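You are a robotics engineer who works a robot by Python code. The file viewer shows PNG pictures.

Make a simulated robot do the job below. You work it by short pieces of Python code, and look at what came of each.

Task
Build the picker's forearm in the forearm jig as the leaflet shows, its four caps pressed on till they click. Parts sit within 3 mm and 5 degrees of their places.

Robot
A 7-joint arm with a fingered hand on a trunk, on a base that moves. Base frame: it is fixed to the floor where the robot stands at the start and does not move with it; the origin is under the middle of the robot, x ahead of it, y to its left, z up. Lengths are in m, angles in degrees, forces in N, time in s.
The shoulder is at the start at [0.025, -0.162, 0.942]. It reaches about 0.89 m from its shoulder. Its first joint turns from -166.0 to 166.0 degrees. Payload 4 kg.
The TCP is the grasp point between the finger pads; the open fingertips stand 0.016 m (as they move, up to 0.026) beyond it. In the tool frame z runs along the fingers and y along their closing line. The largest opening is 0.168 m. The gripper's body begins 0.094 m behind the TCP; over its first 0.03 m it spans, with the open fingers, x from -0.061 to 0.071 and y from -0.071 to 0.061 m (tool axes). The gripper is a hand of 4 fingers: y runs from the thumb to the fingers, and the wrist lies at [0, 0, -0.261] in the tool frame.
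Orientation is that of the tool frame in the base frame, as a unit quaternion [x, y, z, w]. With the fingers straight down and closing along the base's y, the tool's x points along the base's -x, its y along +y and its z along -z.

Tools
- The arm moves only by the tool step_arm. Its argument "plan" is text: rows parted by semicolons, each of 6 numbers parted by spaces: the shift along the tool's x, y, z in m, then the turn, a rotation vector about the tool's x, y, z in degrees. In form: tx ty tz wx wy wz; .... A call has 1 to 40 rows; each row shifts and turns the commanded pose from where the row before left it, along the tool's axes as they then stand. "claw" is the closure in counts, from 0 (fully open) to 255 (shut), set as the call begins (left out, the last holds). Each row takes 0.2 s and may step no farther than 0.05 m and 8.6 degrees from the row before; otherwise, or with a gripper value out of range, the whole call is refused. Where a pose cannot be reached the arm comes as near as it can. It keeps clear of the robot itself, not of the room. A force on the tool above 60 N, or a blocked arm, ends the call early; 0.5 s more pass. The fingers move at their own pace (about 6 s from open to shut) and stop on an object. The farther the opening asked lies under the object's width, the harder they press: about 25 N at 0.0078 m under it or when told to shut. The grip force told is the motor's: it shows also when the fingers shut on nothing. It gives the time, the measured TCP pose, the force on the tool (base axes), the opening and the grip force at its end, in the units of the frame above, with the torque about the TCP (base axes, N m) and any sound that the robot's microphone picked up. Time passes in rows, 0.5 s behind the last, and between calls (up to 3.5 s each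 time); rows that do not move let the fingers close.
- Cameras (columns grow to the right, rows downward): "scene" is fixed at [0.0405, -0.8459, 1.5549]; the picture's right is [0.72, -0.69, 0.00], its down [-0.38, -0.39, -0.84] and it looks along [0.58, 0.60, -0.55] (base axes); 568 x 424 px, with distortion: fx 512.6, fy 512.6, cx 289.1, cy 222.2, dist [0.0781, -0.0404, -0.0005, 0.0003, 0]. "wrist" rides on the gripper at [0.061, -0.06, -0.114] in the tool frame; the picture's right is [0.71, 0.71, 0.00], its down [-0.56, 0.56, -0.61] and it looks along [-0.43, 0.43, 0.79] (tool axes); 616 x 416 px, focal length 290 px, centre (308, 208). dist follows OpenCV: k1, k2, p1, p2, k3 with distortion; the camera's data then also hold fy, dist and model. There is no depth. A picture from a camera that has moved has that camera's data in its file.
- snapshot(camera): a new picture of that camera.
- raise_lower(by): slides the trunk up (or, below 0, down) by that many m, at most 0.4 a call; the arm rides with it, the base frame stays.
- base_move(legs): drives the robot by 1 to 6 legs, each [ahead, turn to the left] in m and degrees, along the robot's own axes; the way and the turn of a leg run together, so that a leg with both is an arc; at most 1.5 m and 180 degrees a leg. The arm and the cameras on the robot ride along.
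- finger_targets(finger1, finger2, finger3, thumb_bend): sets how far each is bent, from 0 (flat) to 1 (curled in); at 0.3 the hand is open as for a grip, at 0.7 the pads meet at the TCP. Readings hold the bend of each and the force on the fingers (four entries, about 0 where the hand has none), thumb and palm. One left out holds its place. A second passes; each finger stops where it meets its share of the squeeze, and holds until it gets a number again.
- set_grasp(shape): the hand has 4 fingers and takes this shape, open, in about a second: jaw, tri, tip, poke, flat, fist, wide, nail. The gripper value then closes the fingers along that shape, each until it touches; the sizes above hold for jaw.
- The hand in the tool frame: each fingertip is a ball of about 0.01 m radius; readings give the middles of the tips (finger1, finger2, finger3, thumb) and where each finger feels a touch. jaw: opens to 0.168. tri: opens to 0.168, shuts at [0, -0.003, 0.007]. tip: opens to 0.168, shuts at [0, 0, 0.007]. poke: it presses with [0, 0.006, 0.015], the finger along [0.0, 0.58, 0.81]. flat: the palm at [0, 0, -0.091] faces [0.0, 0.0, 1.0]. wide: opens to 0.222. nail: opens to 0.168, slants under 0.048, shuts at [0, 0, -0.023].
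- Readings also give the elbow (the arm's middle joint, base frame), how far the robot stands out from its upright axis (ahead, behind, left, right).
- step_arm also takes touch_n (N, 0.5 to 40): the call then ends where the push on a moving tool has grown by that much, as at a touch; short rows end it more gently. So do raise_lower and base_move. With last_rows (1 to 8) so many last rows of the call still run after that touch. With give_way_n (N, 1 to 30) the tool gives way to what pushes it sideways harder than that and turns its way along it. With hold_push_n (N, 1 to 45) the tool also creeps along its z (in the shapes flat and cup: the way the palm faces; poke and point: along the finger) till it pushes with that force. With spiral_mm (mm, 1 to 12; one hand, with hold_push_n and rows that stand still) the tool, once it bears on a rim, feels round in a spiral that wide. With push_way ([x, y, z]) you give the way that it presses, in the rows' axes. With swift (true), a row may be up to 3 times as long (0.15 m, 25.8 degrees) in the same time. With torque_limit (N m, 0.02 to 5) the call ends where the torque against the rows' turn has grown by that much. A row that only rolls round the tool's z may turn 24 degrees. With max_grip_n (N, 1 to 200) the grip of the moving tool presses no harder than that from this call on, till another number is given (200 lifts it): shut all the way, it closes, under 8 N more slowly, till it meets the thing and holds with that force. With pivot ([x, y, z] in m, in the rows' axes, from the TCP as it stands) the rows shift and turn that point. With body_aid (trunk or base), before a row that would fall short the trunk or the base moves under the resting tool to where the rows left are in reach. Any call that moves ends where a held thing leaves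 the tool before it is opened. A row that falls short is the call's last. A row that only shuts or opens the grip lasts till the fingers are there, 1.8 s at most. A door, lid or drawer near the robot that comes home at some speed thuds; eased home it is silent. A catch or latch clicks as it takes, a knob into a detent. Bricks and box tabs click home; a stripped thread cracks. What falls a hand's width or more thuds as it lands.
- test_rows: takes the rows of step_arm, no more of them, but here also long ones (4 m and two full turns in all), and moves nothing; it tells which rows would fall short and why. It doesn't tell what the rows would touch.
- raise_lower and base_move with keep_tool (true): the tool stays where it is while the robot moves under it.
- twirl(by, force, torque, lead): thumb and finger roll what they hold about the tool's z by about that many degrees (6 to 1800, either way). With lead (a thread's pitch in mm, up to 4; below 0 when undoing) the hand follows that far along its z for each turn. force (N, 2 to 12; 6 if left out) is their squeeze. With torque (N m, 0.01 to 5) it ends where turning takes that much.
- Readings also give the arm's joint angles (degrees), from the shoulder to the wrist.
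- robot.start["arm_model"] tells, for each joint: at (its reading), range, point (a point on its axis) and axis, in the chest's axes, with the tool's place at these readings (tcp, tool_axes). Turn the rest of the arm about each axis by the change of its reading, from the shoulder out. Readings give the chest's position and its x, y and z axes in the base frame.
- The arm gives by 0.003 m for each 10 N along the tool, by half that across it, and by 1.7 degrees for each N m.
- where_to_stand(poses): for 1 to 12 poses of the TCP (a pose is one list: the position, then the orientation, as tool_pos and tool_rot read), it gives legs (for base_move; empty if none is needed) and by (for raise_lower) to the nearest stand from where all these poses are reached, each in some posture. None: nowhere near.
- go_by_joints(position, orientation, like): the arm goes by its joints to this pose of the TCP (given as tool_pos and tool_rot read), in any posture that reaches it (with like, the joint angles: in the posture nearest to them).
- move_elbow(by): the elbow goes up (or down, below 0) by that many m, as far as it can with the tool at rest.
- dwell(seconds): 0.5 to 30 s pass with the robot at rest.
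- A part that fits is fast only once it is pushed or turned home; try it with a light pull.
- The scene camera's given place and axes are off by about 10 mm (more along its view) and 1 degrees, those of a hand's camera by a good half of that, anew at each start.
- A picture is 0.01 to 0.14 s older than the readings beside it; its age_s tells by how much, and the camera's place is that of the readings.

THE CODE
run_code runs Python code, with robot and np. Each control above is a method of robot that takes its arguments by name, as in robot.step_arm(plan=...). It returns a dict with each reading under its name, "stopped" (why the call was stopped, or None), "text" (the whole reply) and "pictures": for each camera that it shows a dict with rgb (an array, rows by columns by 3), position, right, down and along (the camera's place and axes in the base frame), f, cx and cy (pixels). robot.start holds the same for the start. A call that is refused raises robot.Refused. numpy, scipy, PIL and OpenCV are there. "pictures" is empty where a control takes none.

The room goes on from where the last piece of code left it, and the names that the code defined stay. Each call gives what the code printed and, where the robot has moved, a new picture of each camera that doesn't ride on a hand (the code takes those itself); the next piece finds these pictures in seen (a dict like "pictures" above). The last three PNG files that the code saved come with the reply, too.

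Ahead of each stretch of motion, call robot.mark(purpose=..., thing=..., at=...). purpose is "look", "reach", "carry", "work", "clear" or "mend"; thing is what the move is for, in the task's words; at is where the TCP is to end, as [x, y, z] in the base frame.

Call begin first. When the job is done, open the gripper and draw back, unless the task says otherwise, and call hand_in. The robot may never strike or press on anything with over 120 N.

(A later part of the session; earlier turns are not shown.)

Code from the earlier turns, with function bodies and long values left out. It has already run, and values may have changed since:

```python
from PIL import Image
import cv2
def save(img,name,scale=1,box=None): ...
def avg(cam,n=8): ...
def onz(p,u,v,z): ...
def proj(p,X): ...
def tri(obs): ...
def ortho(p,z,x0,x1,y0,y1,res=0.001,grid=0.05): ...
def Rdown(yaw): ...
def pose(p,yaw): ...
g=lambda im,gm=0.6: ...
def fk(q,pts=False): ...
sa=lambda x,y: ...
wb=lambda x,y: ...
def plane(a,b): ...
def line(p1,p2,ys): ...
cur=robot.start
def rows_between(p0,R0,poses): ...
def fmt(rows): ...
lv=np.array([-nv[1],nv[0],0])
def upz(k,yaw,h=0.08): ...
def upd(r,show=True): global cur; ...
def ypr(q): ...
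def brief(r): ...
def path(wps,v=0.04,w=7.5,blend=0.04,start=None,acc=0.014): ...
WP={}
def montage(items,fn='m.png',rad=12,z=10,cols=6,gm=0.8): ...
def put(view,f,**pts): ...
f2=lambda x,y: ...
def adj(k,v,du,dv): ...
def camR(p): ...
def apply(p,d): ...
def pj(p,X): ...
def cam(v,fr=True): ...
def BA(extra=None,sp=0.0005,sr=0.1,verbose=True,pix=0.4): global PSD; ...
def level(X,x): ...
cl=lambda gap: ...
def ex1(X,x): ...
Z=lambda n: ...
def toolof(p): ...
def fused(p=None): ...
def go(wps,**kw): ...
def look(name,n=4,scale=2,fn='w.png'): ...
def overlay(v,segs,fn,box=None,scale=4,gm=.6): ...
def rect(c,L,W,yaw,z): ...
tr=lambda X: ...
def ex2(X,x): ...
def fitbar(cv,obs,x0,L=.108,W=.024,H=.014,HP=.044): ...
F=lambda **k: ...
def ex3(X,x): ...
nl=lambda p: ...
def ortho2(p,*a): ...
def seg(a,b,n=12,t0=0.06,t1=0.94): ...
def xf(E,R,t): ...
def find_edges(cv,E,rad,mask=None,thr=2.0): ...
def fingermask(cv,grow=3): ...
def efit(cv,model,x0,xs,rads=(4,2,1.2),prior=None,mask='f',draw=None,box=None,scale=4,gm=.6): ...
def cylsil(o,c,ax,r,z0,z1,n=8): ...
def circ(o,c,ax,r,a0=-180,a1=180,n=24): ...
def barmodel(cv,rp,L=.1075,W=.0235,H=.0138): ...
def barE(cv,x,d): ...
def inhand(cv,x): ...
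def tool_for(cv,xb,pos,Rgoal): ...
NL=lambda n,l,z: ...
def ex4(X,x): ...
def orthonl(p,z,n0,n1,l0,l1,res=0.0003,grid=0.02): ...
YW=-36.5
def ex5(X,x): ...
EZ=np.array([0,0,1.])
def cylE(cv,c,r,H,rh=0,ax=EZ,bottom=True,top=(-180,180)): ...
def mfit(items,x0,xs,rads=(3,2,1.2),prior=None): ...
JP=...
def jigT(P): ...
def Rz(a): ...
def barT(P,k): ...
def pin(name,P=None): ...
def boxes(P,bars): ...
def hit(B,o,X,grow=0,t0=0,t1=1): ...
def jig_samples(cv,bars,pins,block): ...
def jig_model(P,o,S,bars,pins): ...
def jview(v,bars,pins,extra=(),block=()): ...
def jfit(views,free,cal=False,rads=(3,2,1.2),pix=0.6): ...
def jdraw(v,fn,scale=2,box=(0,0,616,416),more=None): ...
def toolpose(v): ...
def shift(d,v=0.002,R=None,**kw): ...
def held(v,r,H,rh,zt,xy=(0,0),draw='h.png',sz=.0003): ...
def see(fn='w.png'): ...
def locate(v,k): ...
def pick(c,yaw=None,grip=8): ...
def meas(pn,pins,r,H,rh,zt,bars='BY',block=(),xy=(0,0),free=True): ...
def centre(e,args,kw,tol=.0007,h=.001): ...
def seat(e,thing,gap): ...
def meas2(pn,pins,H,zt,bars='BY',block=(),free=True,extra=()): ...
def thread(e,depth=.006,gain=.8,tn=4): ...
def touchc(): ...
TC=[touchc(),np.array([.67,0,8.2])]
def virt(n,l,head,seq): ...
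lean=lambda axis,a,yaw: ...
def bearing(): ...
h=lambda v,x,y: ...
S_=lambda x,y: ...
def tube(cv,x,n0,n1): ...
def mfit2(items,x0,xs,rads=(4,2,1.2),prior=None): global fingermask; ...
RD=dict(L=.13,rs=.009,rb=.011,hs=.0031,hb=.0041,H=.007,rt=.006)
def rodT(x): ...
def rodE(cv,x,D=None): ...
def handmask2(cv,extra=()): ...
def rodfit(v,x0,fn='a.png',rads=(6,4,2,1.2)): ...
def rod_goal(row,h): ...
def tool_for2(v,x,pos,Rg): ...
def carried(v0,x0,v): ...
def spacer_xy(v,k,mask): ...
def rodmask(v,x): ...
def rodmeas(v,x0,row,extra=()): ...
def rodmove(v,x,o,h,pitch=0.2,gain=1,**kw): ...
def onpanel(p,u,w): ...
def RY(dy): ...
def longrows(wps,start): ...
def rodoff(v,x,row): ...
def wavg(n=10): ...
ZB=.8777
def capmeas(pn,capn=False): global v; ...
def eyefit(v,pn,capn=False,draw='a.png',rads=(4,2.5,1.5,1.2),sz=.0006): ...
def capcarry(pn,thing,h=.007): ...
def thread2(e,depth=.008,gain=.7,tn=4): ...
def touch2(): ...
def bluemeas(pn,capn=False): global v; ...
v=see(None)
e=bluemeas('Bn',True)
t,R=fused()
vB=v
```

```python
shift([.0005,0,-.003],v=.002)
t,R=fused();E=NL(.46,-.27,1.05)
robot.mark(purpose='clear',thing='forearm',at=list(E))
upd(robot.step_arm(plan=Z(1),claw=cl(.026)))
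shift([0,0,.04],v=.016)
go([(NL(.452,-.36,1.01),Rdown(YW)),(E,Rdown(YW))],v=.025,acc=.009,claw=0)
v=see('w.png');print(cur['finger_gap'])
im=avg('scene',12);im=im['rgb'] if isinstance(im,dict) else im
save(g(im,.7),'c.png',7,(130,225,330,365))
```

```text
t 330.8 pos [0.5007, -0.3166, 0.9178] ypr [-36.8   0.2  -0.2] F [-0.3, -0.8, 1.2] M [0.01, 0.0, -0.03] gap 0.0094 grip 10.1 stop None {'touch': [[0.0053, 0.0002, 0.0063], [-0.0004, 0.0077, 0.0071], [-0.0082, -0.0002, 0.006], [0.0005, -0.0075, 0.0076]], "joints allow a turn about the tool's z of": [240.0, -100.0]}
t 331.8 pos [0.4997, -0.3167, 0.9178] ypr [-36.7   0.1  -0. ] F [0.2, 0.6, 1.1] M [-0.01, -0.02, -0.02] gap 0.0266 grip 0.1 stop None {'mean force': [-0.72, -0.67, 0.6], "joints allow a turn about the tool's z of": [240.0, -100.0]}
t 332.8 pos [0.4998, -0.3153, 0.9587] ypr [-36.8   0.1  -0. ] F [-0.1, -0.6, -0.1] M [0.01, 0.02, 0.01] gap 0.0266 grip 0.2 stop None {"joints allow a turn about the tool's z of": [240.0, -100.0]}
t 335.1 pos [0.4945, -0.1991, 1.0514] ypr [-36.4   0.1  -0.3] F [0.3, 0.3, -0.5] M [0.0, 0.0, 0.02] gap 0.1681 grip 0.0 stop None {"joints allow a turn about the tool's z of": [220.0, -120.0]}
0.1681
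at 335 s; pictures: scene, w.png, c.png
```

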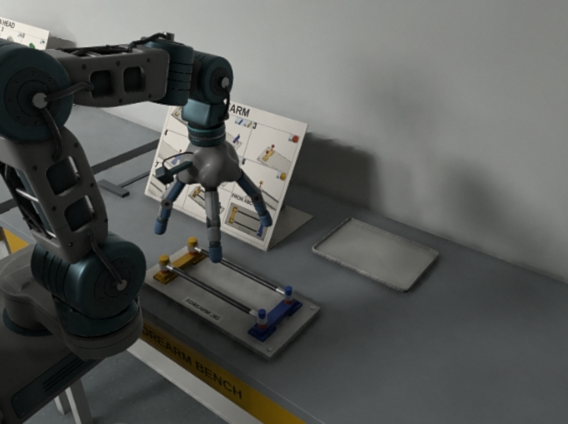

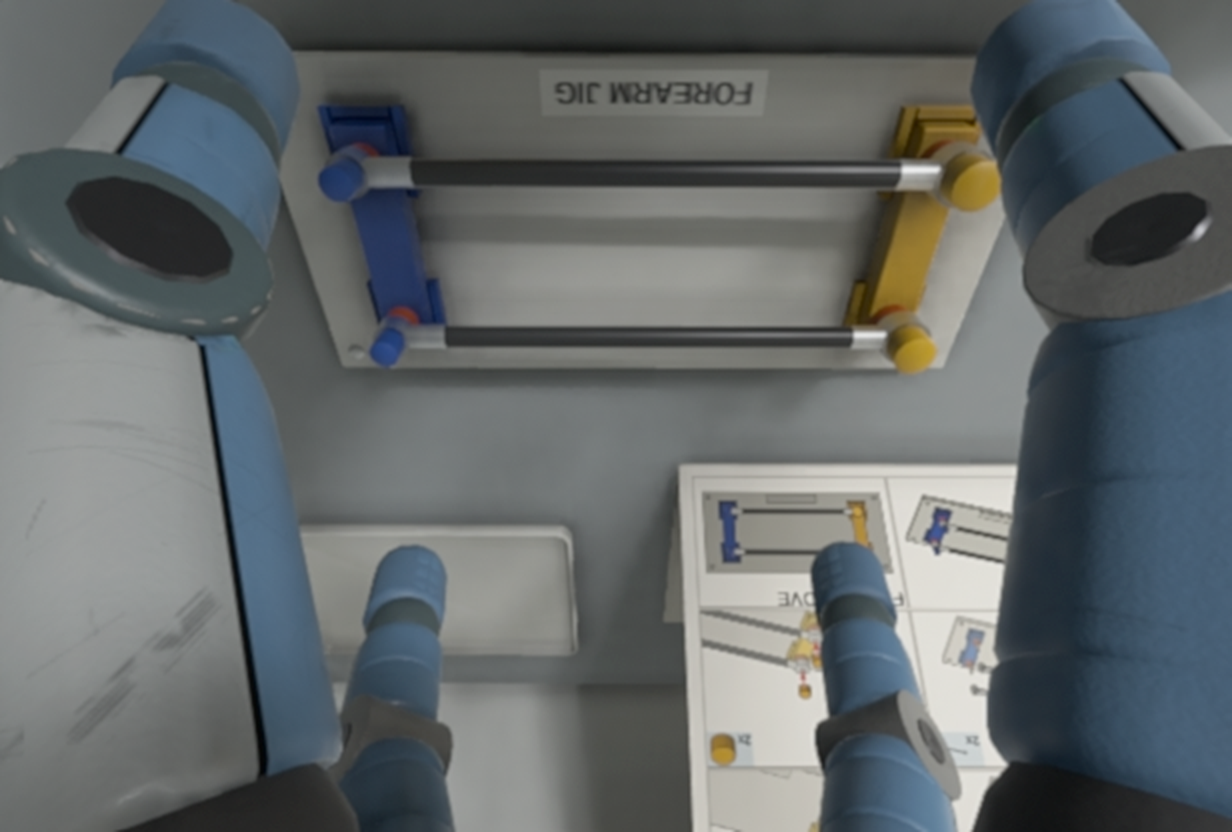

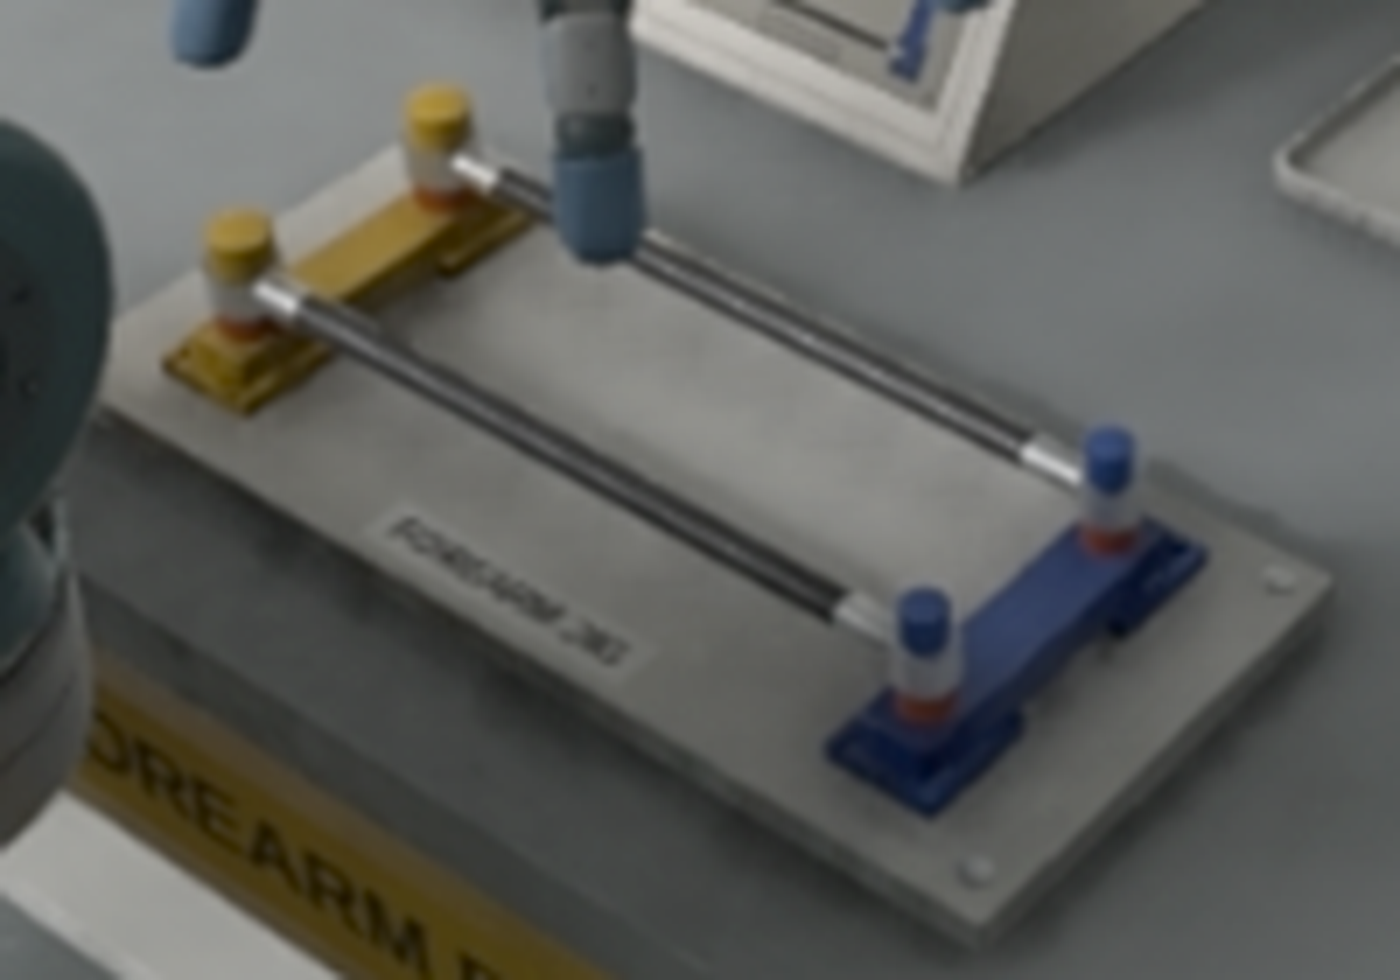

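```python
for k in('Bn','Bl','By','Yn','Yl','Yy'): JP[k]=0.
cv=cam(v);cv['rgb']=wavg(8);S=cam('S')
sp={'Yn':(238,229),'Yf':(438,103),'Bn':(924,604),'Bf':(1109,440)}
for k in sp:
    rc=.0099 if k[0]=='Y' else .0069;p0=pin(k)+[0,0,.0042];o=cv['position']
    xx,i=efit(cv,lambda x:circ(o,np.r_[x,p0[2]],EZ,rc,-100,100,24),p0[:2],[.001]*2,rads=(3,2,1.2),mask=None)
    uv=pj(cv,np.r_[xx,p0[2]][None]).ravel();u,w=sp[k];X,r=tri([(cv,*uv),(S,130+u/7-.5,225+w/7-.5)])
    print(k,'wrist only',np.round(nl(np.r_[xx,p0[2]]-p0)*1e3,1),'both',np.round(nl(X-p0)*1e3,1),np.round(np.array(r)*1e3,1),i['inl'],i['n'])
```

```text
Yn wrist only [-0.2 -0.9  0. ] both [-0.9 -0.8  0.9] [0.8 0.8] 15 19
Yf wrist only [-0.3 -0.8  0. ] both [-2.7 -2.8  3.5] [0.3 0.3] 24 24
Bn wrist only [-0.7  1.1  0. ] both [-0.7  1.1  0.1] [0. 0.] 23 24
Bf wrist only [-1.1  0.8  0. ] both [-1.3  1.1  1.1] [0.4 0.4] 24 24
at 335 s; pictures: none, as the robot has not moved
```

```python
S=dict(cam('S'));S['rgb']=im
for k in sp:
    Y=k[0]=='Y';rc=.0099 if Y else .0069;re=RD['rb'] if Y else RD['rs'];rs=.0109 if Y else .0079;p0=pin(k);o=cv['position']
    def m(x):
        c=np.r_[x[:2],ZB];return np.vstack([circ(o,c,EZ,rs,120,240,14),circ(o,c+EZ*.010,EZ,re,130,230,10),circ(o,c+EZ*x[2],EZ,rc,-100,100,24)])
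    xx,i=efit(cv,m,[p0[0],p0[1],.034],[.001]*3,rads=(3,2,1.2),mask=None)
    a=p0-o;b=p0-S['position']
    print(k,np.round(nl(np.r_[xx[:2],p0[2]]-p0)*1e3,1)[:2],'stack mm',round(xx[2]*1e3,1),i['inl'],i['n'],'ray angle',round(np.degrees(np.arccos(a@b/np.linalg.norm(a)/np.linalg.norm(b)))))
box=(150,228,310,345);sc=9;I=np.array(Image.fromarray(g(im,.7)).crop(box).resize(((box[2]-box[0])*sc,(box[3]-box[1])*sc),Image.BICUBIC))
for k in sp:
    Y=k[0]=='Y';p0=pin(k);c=np.r_[p0[:2],ZB];o=S['position']
    E=np.vstack([circ(o,c,EZ,.0109 if Y else .0079,100,260,14),circ(o,c+EZ*.034,EZ,.0099 if Y else .0069,n=30)])
    for q in pj(S,E[:,:3]).reshape(-1,2): cv2.circle(I,tuple(int(round(j)) for j in (q+.5-box[:2])*sc),1,(0,255,0),-1)
save(I,'c.png')
```

```text
Yn [ 0.3 -0.2] stack mm 33.2 29 34 ray angle 21
Yf [ 0.2 -0.3] stack mm 33.5 44 46 ray angle 15
Bn [-0.5  0.8] stack mm 33.6 35 37 ray angle 56
Bf [-0.6  0.4] stack mm 33.4 45 47 ray angle 49
at 335 s; pictures: c.png
```

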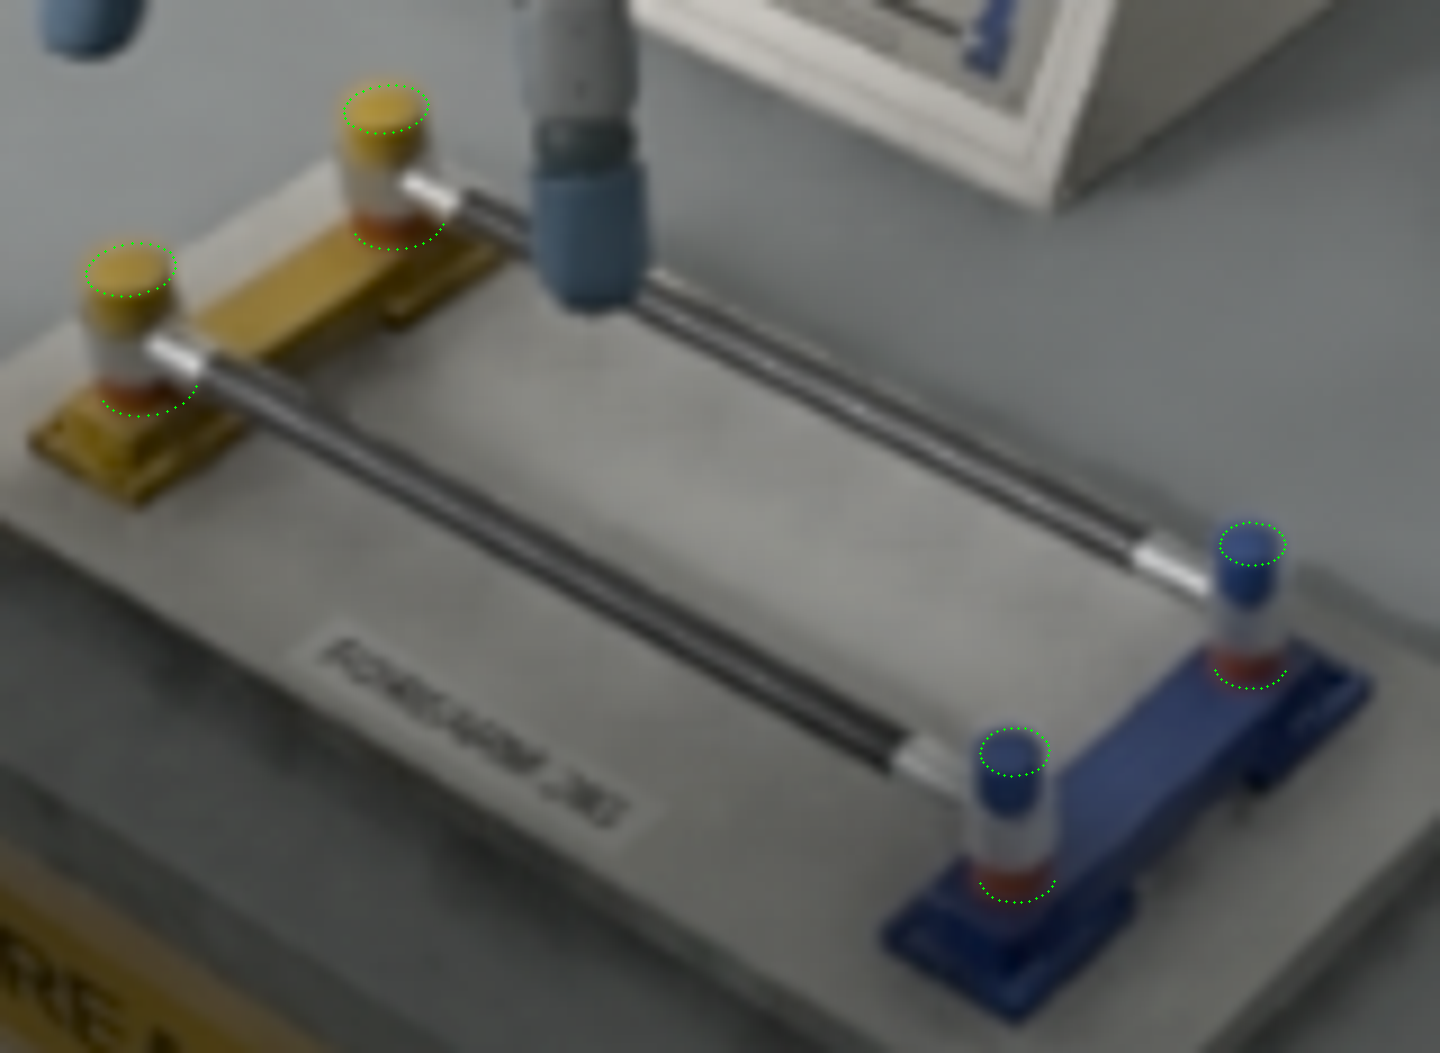

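Request:
hand_in()

```text
Handed in.
```

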